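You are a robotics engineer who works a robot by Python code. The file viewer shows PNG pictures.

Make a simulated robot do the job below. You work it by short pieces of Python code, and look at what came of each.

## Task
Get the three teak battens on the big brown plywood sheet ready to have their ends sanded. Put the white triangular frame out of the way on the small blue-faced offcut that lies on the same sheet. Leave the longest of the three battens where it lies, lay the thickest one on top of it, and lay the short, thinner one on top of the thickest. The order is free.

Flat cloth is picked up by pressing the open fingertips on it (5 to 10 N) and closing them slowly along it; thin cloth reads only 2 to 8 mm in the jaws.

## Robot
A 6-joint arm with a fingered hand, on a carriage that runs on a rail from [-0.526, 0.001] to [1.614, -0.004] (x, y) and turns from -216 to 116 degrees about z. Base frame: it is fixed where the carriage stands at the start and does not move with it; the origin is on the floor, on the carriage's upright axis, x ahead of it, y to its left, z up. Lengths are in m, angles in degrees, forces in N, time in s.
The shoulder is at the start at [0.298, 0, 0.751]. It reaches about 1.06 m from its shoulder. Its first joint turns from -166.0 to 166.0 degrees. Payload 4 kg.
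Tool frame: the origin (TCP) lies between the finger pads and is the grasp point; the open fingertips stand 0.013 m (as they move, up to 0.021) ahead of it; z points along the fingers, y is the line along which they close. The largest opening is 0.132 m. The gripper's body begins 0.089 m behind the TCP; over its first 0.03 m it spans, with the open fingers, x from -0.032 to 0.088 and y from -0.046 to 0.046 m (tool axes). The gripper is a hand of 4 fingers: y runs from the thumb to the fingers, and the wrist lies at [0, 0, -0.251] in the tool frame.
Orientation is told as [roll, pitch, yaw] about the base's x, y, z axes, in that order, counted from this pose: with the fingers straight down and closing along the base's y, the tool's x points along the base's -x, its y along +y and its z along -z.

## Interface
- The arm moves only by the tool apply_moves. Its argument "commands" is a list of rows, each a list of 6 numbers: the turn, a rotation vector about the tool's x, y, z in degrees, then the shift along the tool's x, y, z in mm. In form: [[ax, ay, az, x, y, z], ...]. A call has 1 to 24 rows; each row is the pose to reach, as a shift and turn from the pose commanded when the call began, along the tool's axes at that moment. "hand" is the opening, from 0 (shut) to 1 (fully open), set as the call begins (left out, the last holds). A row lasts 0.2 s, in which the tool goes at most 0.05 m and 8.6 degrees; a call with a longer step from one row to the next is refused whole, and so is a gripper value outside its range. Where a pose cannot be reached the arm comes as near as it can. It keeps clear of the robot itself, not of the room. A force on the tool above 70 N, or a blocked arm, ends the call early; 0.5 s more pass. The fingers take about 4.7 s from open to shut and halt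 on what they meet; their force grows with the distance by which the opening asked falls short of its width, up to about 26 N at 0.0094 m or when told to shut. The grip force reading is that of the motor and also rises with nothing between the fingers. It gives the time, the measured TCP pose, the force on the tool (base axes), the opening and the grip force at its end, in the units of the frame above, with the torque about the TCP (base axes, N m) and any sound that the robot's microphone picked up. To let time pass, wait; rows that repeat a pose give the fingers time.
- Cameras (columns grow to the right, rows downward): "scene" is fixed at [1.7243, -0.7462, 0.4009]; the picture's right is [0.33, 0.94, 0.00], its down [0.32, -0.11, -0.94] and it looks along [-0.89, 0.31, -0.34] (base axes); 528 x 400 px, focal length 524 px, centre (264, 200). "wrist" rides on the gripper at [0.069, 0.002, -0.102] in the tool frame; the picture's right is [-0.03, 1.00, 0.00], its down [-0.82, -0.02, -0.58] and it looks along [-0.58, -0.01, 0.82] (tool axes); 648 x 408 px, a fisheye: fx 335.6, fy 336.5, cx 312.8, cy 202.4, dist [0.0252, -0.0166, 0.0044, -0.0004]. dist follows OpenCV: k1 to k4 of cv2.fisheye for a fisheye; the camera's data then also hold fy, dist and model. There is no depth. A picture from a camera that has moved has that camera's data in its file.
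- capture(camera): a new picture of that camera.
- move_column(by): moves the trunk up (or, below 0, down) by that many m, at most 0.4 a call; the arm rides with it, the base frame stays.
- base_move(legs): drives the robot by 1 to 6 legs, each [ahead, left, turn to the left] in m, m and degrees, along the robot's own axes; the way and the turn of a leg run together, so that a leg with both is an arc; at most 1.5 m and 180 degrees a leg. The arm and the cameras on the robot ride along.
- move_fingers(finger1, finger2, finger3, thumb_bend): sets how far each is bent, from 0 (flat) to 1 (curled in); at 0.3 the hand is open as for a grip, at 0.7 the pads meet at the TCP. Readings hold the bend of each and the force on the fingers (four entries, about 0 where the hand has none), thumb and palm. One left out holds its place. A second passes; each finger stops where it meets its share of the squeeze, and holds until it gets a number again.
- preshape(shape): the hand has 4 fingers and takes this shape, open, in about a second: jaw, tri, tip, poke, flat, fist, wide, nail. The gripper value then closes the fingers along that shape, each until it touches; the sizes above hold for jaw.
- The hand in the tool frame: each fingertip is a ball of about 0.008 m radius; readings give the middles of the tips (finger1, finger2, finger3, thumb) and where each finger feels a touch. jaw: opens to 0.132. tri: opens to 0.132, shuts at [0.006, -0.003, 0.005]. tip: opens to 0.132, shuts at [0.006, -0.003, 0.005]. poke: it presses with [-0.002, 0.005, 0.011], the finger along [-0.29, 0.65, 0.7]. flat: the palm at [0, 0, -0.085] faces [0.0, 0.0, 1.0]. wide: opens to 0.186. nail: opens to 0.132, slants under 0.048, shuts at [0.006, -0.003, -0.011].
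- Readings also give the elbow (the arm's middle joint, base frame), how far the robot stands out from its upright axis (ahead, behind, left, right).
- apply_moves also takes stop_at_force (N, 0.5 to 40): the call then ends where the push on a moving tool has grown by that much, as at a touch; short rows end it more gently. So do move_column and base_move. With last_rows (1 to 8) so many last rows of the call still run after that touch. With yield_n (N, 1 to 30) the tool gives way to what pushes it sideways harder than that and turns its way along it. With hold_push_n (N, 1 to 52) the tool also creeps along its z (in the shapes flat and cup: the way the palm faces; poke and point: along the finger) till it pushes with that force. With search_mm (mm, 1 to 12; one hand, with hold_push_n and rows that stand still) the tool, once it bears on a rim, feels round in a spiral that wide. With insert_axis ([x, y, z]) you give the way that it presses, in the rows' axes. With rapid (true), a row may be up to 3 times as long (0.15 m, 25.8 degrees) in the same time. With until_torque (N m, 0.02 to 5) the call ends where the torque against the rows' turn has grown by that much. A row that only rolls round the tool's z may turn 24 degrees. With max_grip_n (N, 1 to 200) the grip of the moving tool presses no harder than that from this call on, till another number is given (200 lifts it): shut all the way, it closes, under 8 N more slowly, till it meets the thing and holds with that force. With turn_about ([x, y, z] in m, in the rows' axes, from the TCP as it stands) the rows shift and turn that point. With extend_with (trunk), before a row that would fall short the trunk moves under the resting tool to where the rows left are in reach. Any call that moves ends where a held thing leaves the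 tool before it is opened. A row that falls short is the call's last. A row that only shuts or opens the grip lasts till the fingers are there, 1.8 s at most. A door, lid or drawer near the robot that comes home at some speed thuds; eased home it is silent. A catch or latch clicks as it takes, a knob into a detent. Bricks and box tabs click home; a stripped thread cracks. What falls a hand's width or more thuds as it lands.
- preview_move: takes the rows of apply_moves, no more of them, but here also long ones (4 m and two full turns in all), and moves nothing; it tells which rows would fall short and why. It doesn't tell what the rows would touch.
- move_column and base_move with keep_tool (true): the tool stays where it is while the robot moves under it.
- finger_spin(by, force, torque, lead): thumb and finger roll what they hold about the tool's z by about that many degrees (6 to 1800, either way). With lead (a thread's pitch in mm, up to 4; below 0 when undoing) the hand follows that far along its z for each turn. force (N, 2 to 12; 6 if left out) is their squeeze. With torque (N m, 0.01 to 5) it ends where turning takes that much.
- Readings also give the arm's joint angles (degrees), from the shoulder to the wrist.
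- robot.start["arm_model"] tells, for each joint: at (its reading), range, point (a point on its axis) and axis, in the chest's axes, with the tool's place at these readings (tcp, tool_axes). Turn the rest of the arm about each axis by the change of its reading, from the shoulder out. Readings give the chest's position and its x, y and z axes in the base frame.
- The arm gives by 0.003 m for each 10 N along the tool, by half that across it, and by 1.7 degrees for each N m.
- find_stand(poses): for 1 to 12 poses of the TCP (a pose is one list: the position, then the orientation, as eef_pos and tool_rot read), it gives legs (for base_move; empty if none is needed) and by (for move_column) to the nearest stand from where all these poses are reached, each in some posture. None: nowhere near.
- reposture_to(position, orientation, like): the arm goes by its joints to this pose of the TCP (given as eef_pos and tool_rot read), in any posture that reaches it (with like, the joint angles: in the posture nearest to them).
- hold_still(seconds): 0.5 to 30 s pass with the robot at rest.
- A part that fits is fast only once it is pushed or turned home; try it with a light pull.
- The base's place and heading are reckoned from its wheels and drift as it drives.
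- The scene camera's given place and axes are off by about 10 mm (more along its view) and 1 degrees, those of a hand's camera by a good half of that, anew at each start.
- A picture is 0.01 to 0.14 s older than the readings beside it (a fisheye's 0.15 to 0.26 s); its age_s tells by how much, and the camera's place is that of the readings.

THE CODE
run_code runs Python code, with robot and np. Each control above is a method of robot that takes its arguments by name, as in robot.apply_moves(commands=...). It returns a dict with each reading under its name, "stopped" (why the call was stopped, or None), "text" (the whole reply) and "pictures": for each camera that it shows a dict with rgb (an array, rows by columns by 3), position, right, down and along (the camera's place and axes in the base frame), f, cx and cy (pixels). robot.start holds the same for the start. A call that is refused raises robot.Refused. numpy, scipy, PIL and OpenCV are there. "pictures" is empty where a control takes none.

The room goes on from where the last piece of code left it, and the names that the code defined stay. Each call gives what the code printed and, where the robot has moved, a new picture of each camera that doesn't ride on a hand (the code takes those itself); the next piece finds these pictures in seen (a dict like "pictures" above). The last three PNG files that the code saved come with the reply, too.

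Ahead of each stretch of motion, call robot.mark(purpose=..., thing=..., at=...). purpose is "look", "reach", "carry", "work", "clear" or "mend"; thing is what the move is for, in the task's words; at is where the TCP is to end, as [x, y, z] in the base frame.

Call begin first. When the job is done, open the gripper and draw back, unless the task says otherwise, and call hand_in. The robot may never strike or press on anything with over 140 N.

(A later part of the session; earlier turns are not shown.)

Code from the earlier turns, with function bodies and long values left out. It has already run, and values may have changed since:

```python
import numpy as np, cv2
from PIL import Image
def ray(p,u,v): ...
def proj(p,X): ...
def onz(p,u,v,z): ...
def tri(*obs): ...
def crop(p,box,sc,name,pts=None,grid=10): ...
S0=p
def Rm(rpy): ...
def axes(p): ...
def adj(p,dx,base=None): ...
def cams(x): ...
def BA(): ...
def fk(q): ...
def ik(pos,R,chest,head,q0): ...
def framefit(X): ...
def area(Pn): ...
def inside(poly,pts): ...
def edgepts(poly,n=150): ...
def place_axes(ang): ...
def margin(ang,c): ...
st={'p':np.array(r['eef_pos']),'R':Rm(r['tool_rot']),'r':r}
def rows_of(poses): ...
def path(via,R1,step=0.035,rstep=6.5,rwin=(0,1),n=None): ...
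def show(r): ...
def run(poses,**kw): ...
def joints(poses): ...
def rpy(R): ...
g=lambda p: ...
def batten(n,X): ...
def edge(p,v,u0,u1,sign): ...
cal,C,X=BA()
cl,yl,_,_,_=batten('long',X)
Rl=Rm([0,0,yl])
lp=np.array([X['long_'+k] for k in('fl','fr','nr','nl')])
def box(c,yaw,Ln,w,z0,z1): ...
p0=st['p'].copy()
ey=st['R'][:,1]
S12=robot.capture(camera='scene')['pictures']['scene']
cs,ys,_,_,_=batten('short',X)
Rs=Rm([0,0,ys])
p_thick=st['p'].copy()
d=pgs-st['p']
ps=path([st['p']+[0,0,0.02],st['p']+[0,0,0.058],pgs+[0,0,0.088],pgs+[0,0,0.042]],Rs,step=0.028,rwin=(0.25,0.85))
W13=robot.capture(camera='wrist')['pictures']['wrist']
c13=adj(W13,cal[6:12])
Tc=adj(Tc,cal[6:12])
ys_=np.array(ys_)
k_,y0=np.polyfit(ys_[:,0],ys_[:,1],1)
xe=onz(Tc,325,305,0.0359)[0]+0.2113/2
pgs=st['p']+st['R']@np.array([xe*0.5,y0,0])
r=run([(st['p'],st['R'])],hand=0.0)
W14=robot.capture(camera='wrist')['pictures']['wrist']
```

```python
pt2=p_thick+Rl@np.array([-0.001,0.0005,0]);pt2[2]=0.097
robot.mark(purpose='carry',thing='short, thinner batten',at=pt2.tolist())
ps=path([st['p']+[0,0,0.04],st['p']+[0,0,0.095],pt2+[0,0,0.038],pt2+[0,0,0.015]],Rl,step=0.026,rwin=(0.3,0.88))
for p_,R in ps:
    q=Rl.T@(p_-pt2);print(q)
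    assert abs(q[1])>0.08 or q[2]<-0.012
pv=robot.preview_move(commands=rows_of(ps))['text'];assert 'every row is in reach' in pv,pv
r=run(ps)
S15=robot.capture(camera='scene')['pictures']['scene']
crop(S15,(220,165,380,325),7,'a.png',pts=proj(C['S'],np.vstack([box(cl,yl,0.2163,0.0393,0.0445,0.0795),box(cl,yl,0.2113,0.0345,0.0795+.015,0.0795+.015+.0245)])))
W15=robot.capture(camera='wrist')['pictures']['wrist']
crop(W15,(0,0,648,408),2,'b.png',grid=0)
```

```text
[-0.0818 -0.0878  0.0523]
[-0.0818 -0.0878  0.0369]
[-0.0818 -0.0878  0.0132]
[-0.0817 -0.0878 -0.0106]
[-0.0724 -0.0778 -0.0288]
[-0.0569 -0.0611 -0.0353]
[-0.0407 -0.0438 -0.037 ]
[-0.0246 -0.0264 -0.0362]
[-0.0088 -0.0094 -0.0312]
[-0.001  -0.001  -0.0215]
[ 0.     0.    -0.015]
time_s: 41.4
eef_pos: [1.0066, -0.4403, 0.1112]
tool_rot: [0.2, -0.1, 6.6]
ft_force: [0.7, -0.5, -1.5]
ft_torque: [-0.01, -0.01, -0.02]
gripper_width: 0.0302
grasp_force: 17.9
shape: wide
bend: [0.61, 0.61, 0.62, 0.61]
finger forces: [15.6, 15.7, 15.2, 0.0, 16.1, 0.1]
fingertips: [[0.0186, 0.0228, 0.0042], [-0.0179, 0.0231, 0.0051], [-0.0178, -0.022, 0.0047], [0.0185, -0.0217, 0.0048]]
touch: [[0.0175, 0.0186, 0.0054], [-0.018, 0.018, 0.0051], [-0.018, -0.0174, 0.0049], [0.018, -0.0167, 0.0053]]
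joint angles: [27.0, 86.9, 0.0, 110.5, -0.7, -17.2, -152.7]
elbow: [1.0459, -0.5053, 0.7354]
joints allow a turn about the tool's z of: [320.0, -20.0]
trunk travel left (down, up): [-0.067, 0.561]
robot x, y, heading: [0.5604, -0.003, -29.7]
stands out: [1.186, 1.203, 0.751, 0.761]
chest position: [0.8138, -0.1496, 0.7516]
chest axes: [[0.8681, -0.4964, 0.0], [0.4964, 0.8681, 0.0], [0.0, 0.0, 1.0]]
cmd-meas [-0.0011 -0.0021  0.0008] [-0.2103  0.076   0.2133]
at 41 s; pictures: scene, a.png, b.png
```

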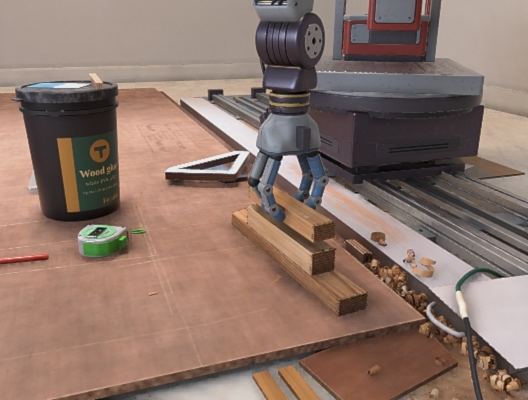

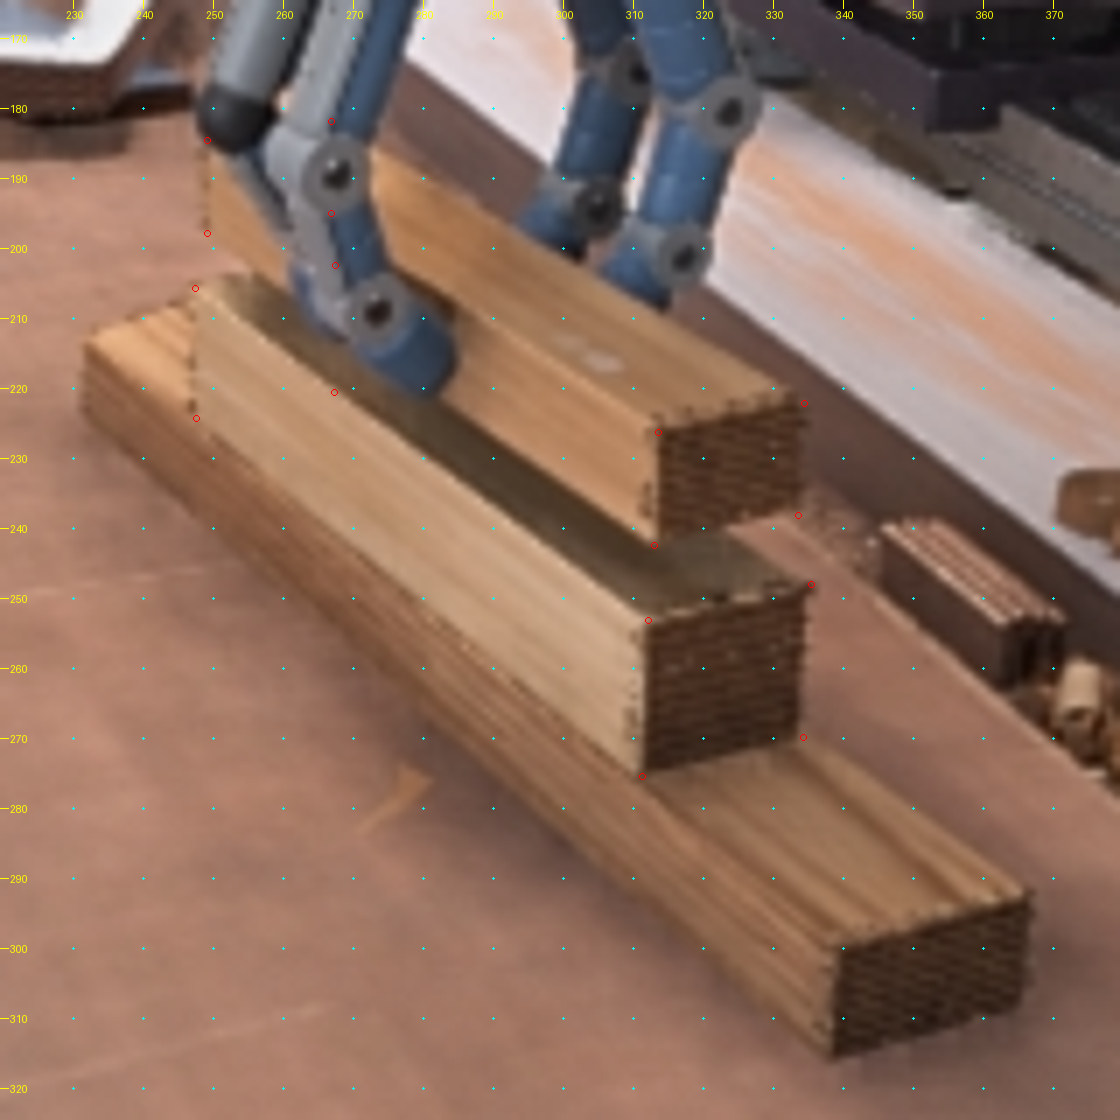

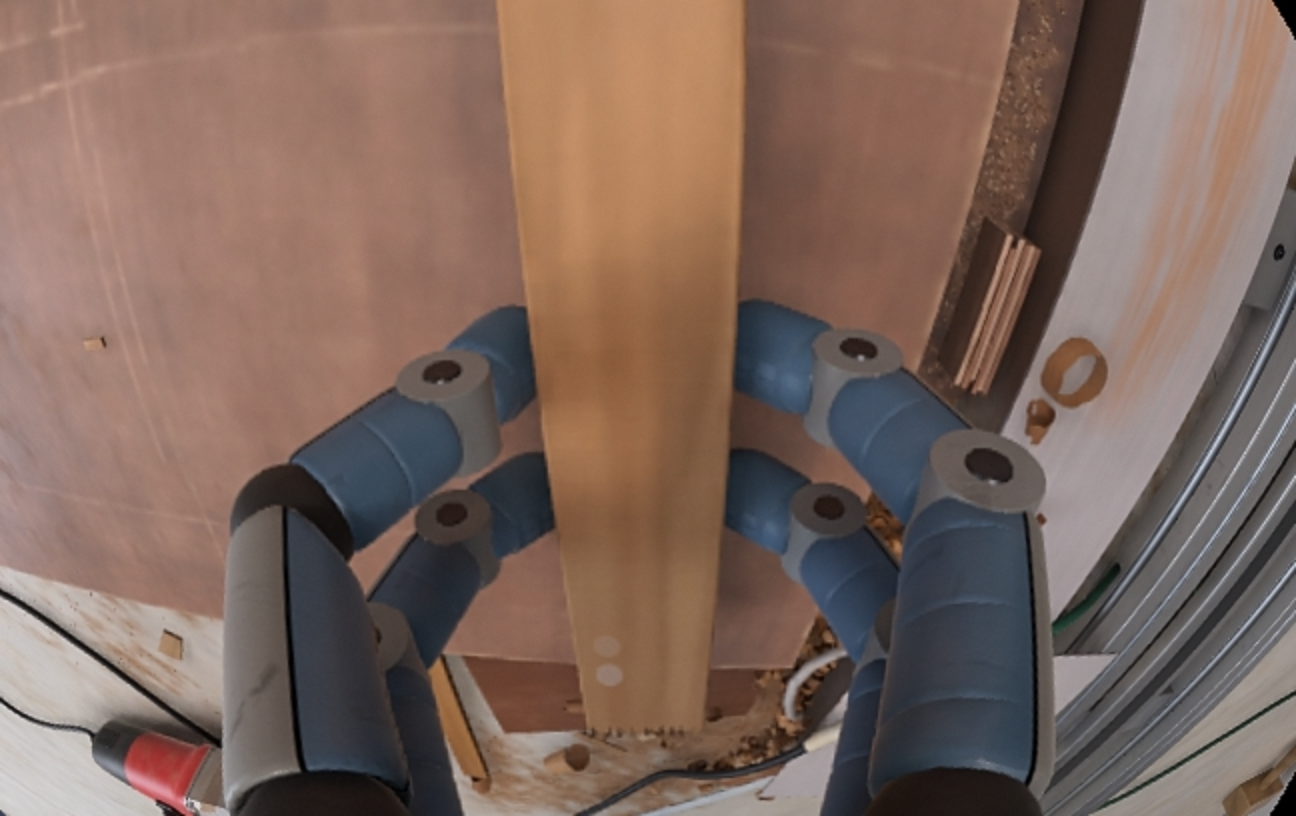

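```python
p0=st['p'].copy()
ps=[(p0+[0,0,-dz],st['R']) for dz in(.004,.008,.011,.013,.015,.017,.019,.021)]
r=run(ps,stop_at_force=4)
S16=robot.capture(camera='scene')['pictures']['scene']
crop(S16,(220,165,380,325),7,'a.png',pts=proj(C['S'],box(cl,yl,0.2113,0.0345,0.0795,0.0795+.0245)),grid=0)
```

```text
time_s: 43.1
eef_pos: [1.0053, -0.4409, 0.0988]
tool_rot: [0.2, 0.0, 6.6]
ft_force: [-0.4, 0.0, 0.8]
ft_torque: [0.0, 0.07, -0.03]
gripper_width: 0.0306
grasp_force: 17.8
shape: wide
bend: [0.61, 0.61, 0.62, 0.61]
finger forces: [16.5, 16.3, 15.8, 0.0, 17.1, 0.0]
fingertips: [[0.0186, 0.0228, 0.0042], [-0.0179, 0.0231, 0.0051], [-0.0178, -0.022, 0.0047], [0.0185, -0.0217, 0.0048]]
touch: [[0.018, 0.0188, 0.0049], [-0.0184, 0.0181, 0.0054], [-0.0174, -0.0179, 0.0057], [0.018, -0.0171, 0.0053]]
joint angles: [26.8, 88.6, 0.0, 108.8, -0.4, -17.1, -152.8]
elbow: [1.0477, -0.5054, 0.7207]
joints allow a turn about the tool's z of: [320.0, -20.0]
trunk travel left (down, up): [-0.067, 0.561]
robot x, y, heading: [0.5604, -0.003, -29.7]
stands out: [1.186, 1.203, 0.751, 0.761]
chest position: [0.8138, -0.1496, 0.7516]
chest axes: [[0.8681, -0.4964, 0.0], [0.4964, 0.8681, 0.0], [0.0, 0.0, 1.0]]
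stopped in row 6: the force on the tool changed by as much as was asked; the commanded pose now lies on the row's line, as far along as the tool got
cmd-meas [0. 0. 0.] [0. 0. 0.]
at 43 s; pictures: scene, a.png
```

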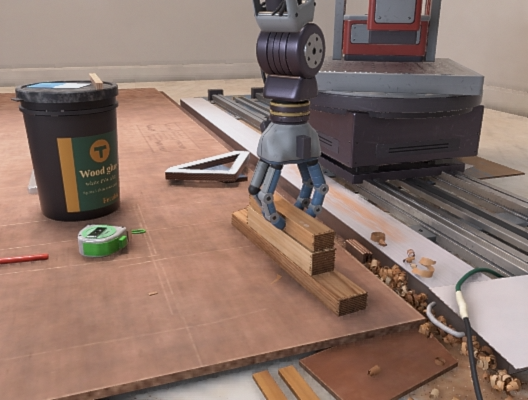

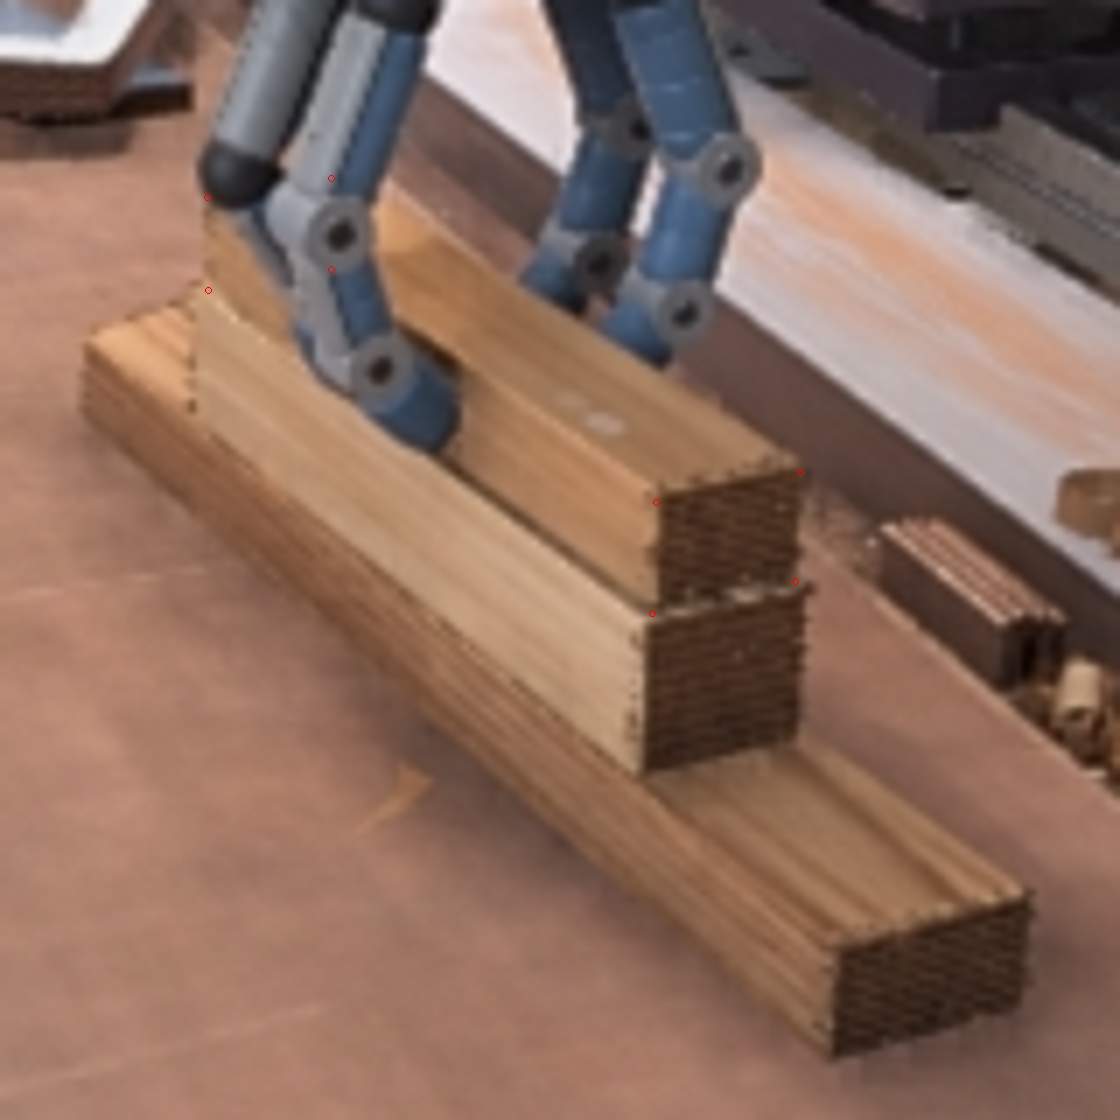

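```python
up=st['p']+[0,0,0.16]
robot.mark(purpose='clear',thing='short, thinner batten',at=up.tolist())
r=run([(st['p'],st['R'])],hand=0.30)
assert r['gripper_width']>0.05 and not r['stopped']
r=run(path([up],st['R'],step=0.032),hand=0.55)
S17=robot.capture(camera='scene')['pictures']['scene']
crop(S17,(150,135,385,325),6,'a.png',pts=proj(C['S'],lp),grid=0)
W17=robot.capture(camera='wrist')['pictures']['wrist']
crop(W17,(0,0,648,408),2,'b.png',grid=0)
Image.fromarray(np.hstack([S0['rgb'],S17['rgb']])).resize((1584,600),Image.LANCZOS).save('c.png')
```

```text
time_s: 44.5
eef_pos: [1.0053, -0.4409, 0.0988]
tool_rot: [0.2, -0.1, 6.6]
ft_force: [-0.1, 0.4, 0.1]
mean force: [-0.03, -0.19, 0.54]
ft_torque: [0.0, 0.01, -0.01]
gripper_width: 0.0556
grasp_force: 0.1
shape: wide
bend: [0.53, 0.53, 0.53, 0.53]
finger forces: [0.1, 0.0, 0.0, 0.0, 0.0, 0.0]
fingertips: [[0.0178, 0.0351, 0.0049], [-0.0179, 0.0361, 0.0045], [-0.0181, -0.0359, 0.0049], [0.018, -0.0358, 0.0049]]
joint angles: [26.9, 88.6, 0.0, 108.8, -0.7, -17.1, -152.6]
elbow: [1.0484, -0.5044, 0.7193]
joints allow a turn about the tool's z of: [320.0, -20.0]
trunk travel left (down, up): [-0.067, 0.561]
robot x, y, heading: [0.5604, -0.003, -29.7]
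stands out: [1.186, 1.203, 0.751, 0.761]
chest position: [0.8138, -0.1496, 0.7516]
chest axes: [[0.8681, -0.4964, 0.0], [0.4964, 0.8681, 0.0], [0.0, 0.0, 1.0]]
cmd-meas [0. 0. 0.] [-0.0115  0.0993 -0.    ]
time_s: 46.4
eef_pos: [1.009, -0.4399, 0.2596]
tool_rot: [0.3, -0.1, 6.6]
ft_force: [-0.5, 0.8, 0.1]
ft_torque: [0.0, 0.01, -0.01]
gripper_width: 0.0987
grasp_force: 0.0
shape: wide
bend: [0.39, 0.39, 0.39, 0.41]
finger forces: [0.0, 0.1, 0.1, 0.0, 0.1, 0.0]
fingertips: [[0.0181, 0.0586, 0.0052], [-0.0179, 0.0591, 0.0049], [-0.0181, -0.0595, 0.0052], [0.0178, -0.0591, 0.004]]
joint angles: [26.5, 66.2, 0.0, 128.1, -0.8, -14.0, -152.1]
elbow: [1.037, -0.4849, 0.8841]
joints allow a turn about the tool's z of: [320.0, -20.0]
trunk travel left (down, up): [-0.067, 0.561]
robot x, y, heading: [0.5604, -0.003, -29.7]
stands out: [1.186, 1.203, 0.751, 0.761]
chest position: [0.8138, -0.1496, 0.7516]
chest axes: [[0.8681, -0.4964, 0.0], [0.4964, 0.8681, 0.0], [0.0, 0.0, 1.0]]
cmd-meas [-0.0037 -0.001  -0.0008] [-0.1108  0.0878 -0.0001]
at 46 s; pictures: scene, a.png, b.png, c.png
```

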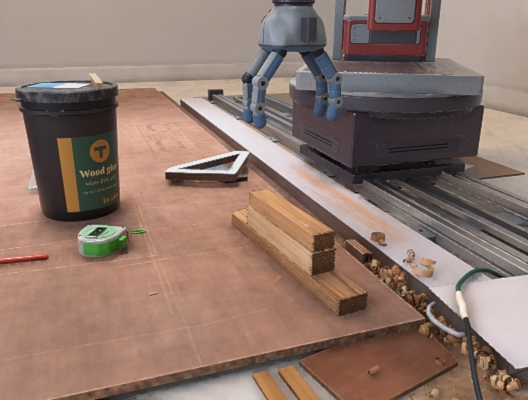

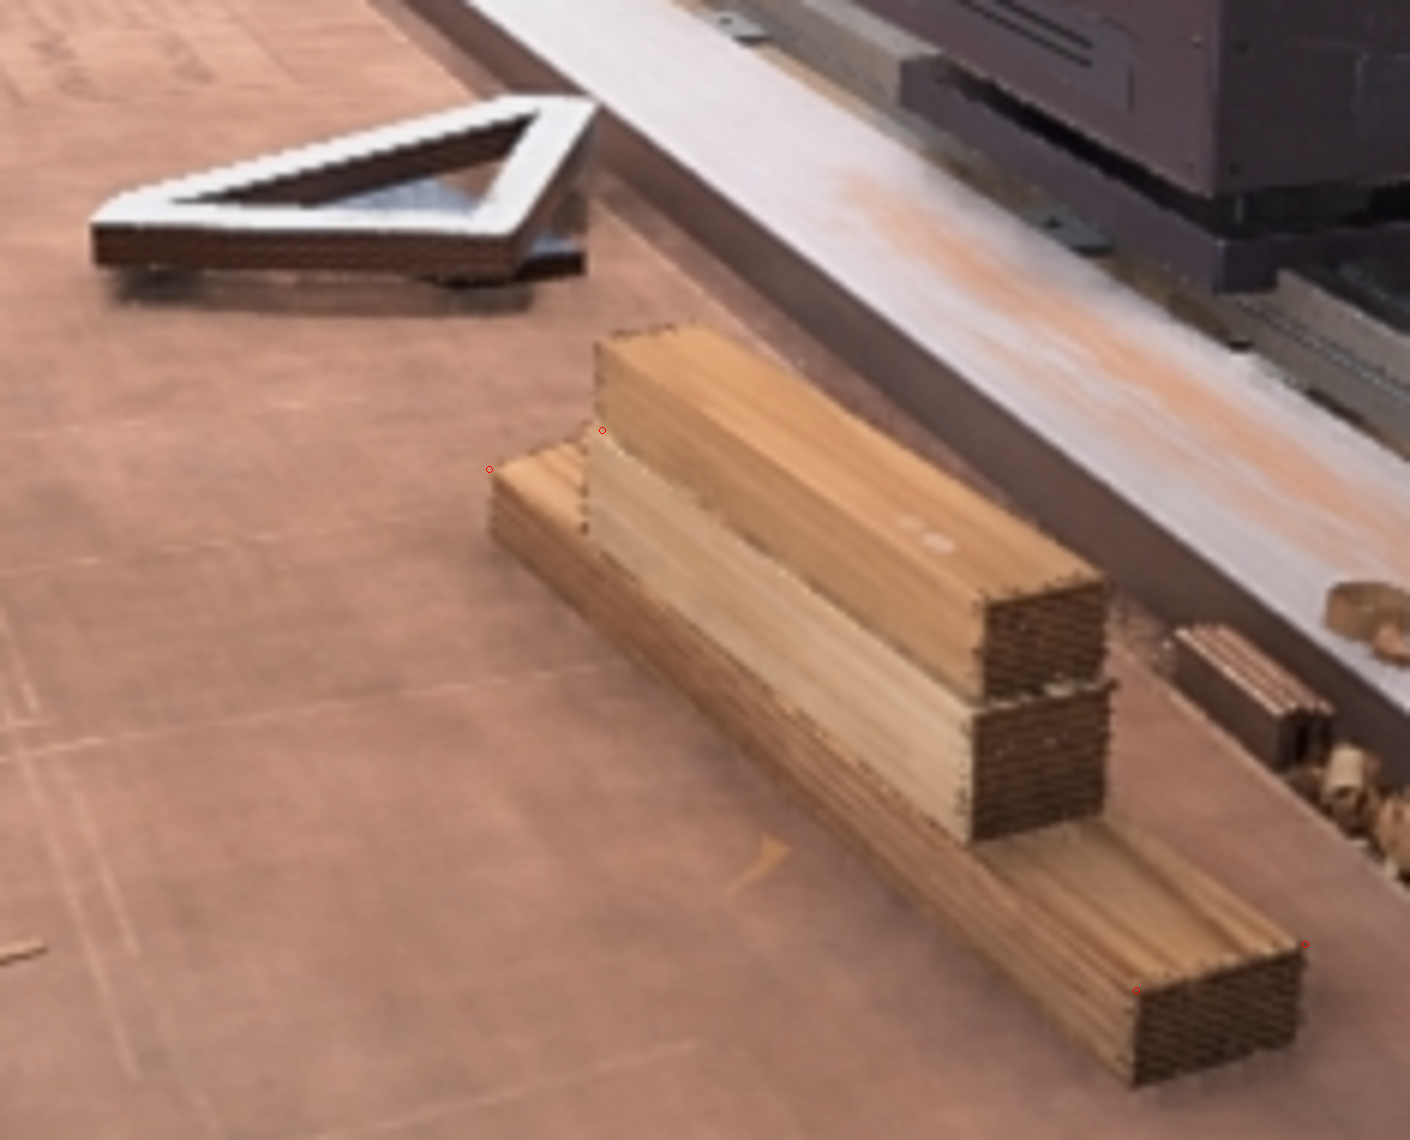

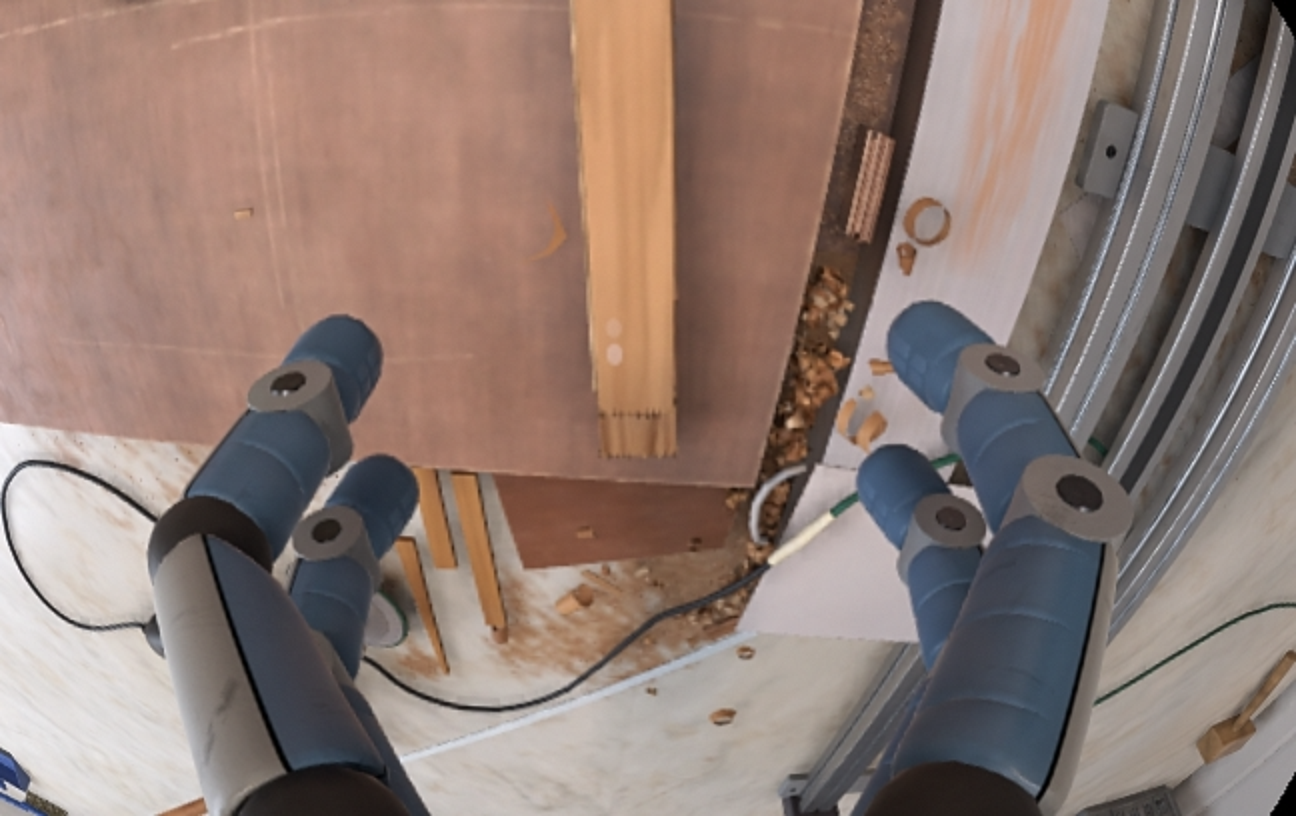

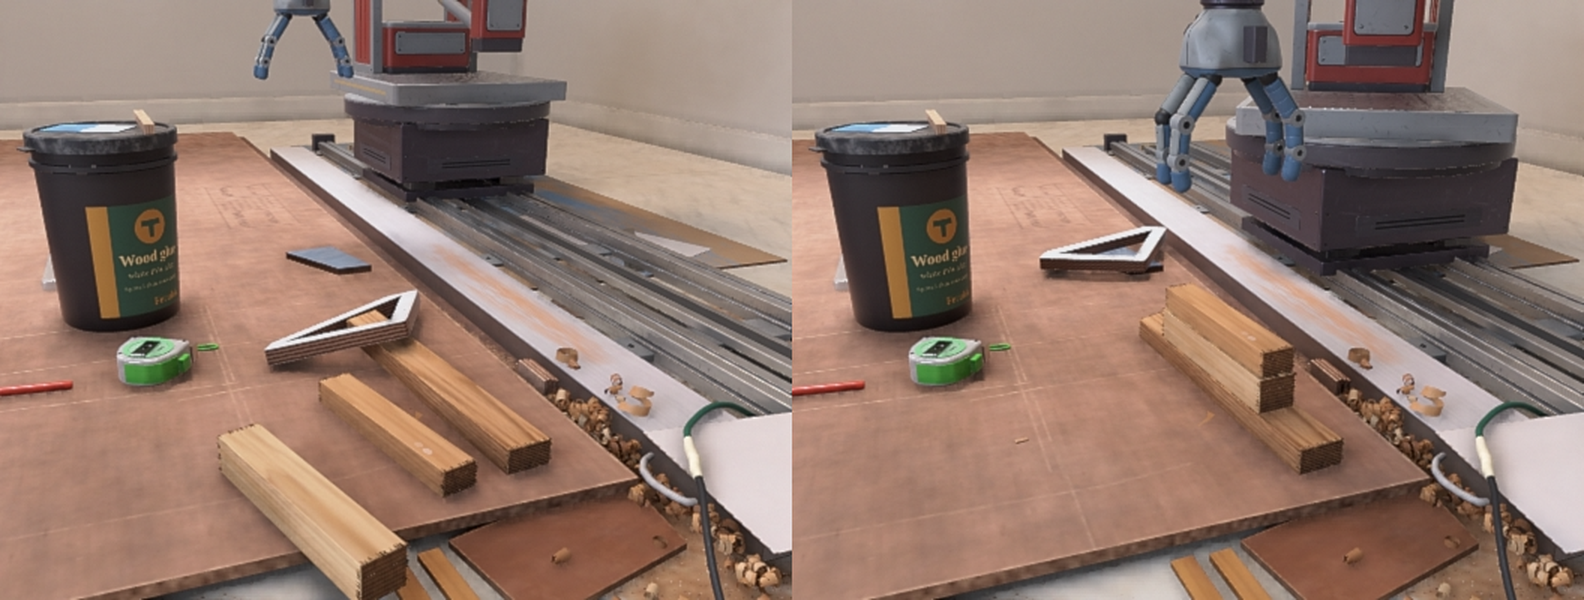

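Request:
hand_in()

```text
Handed in.
```

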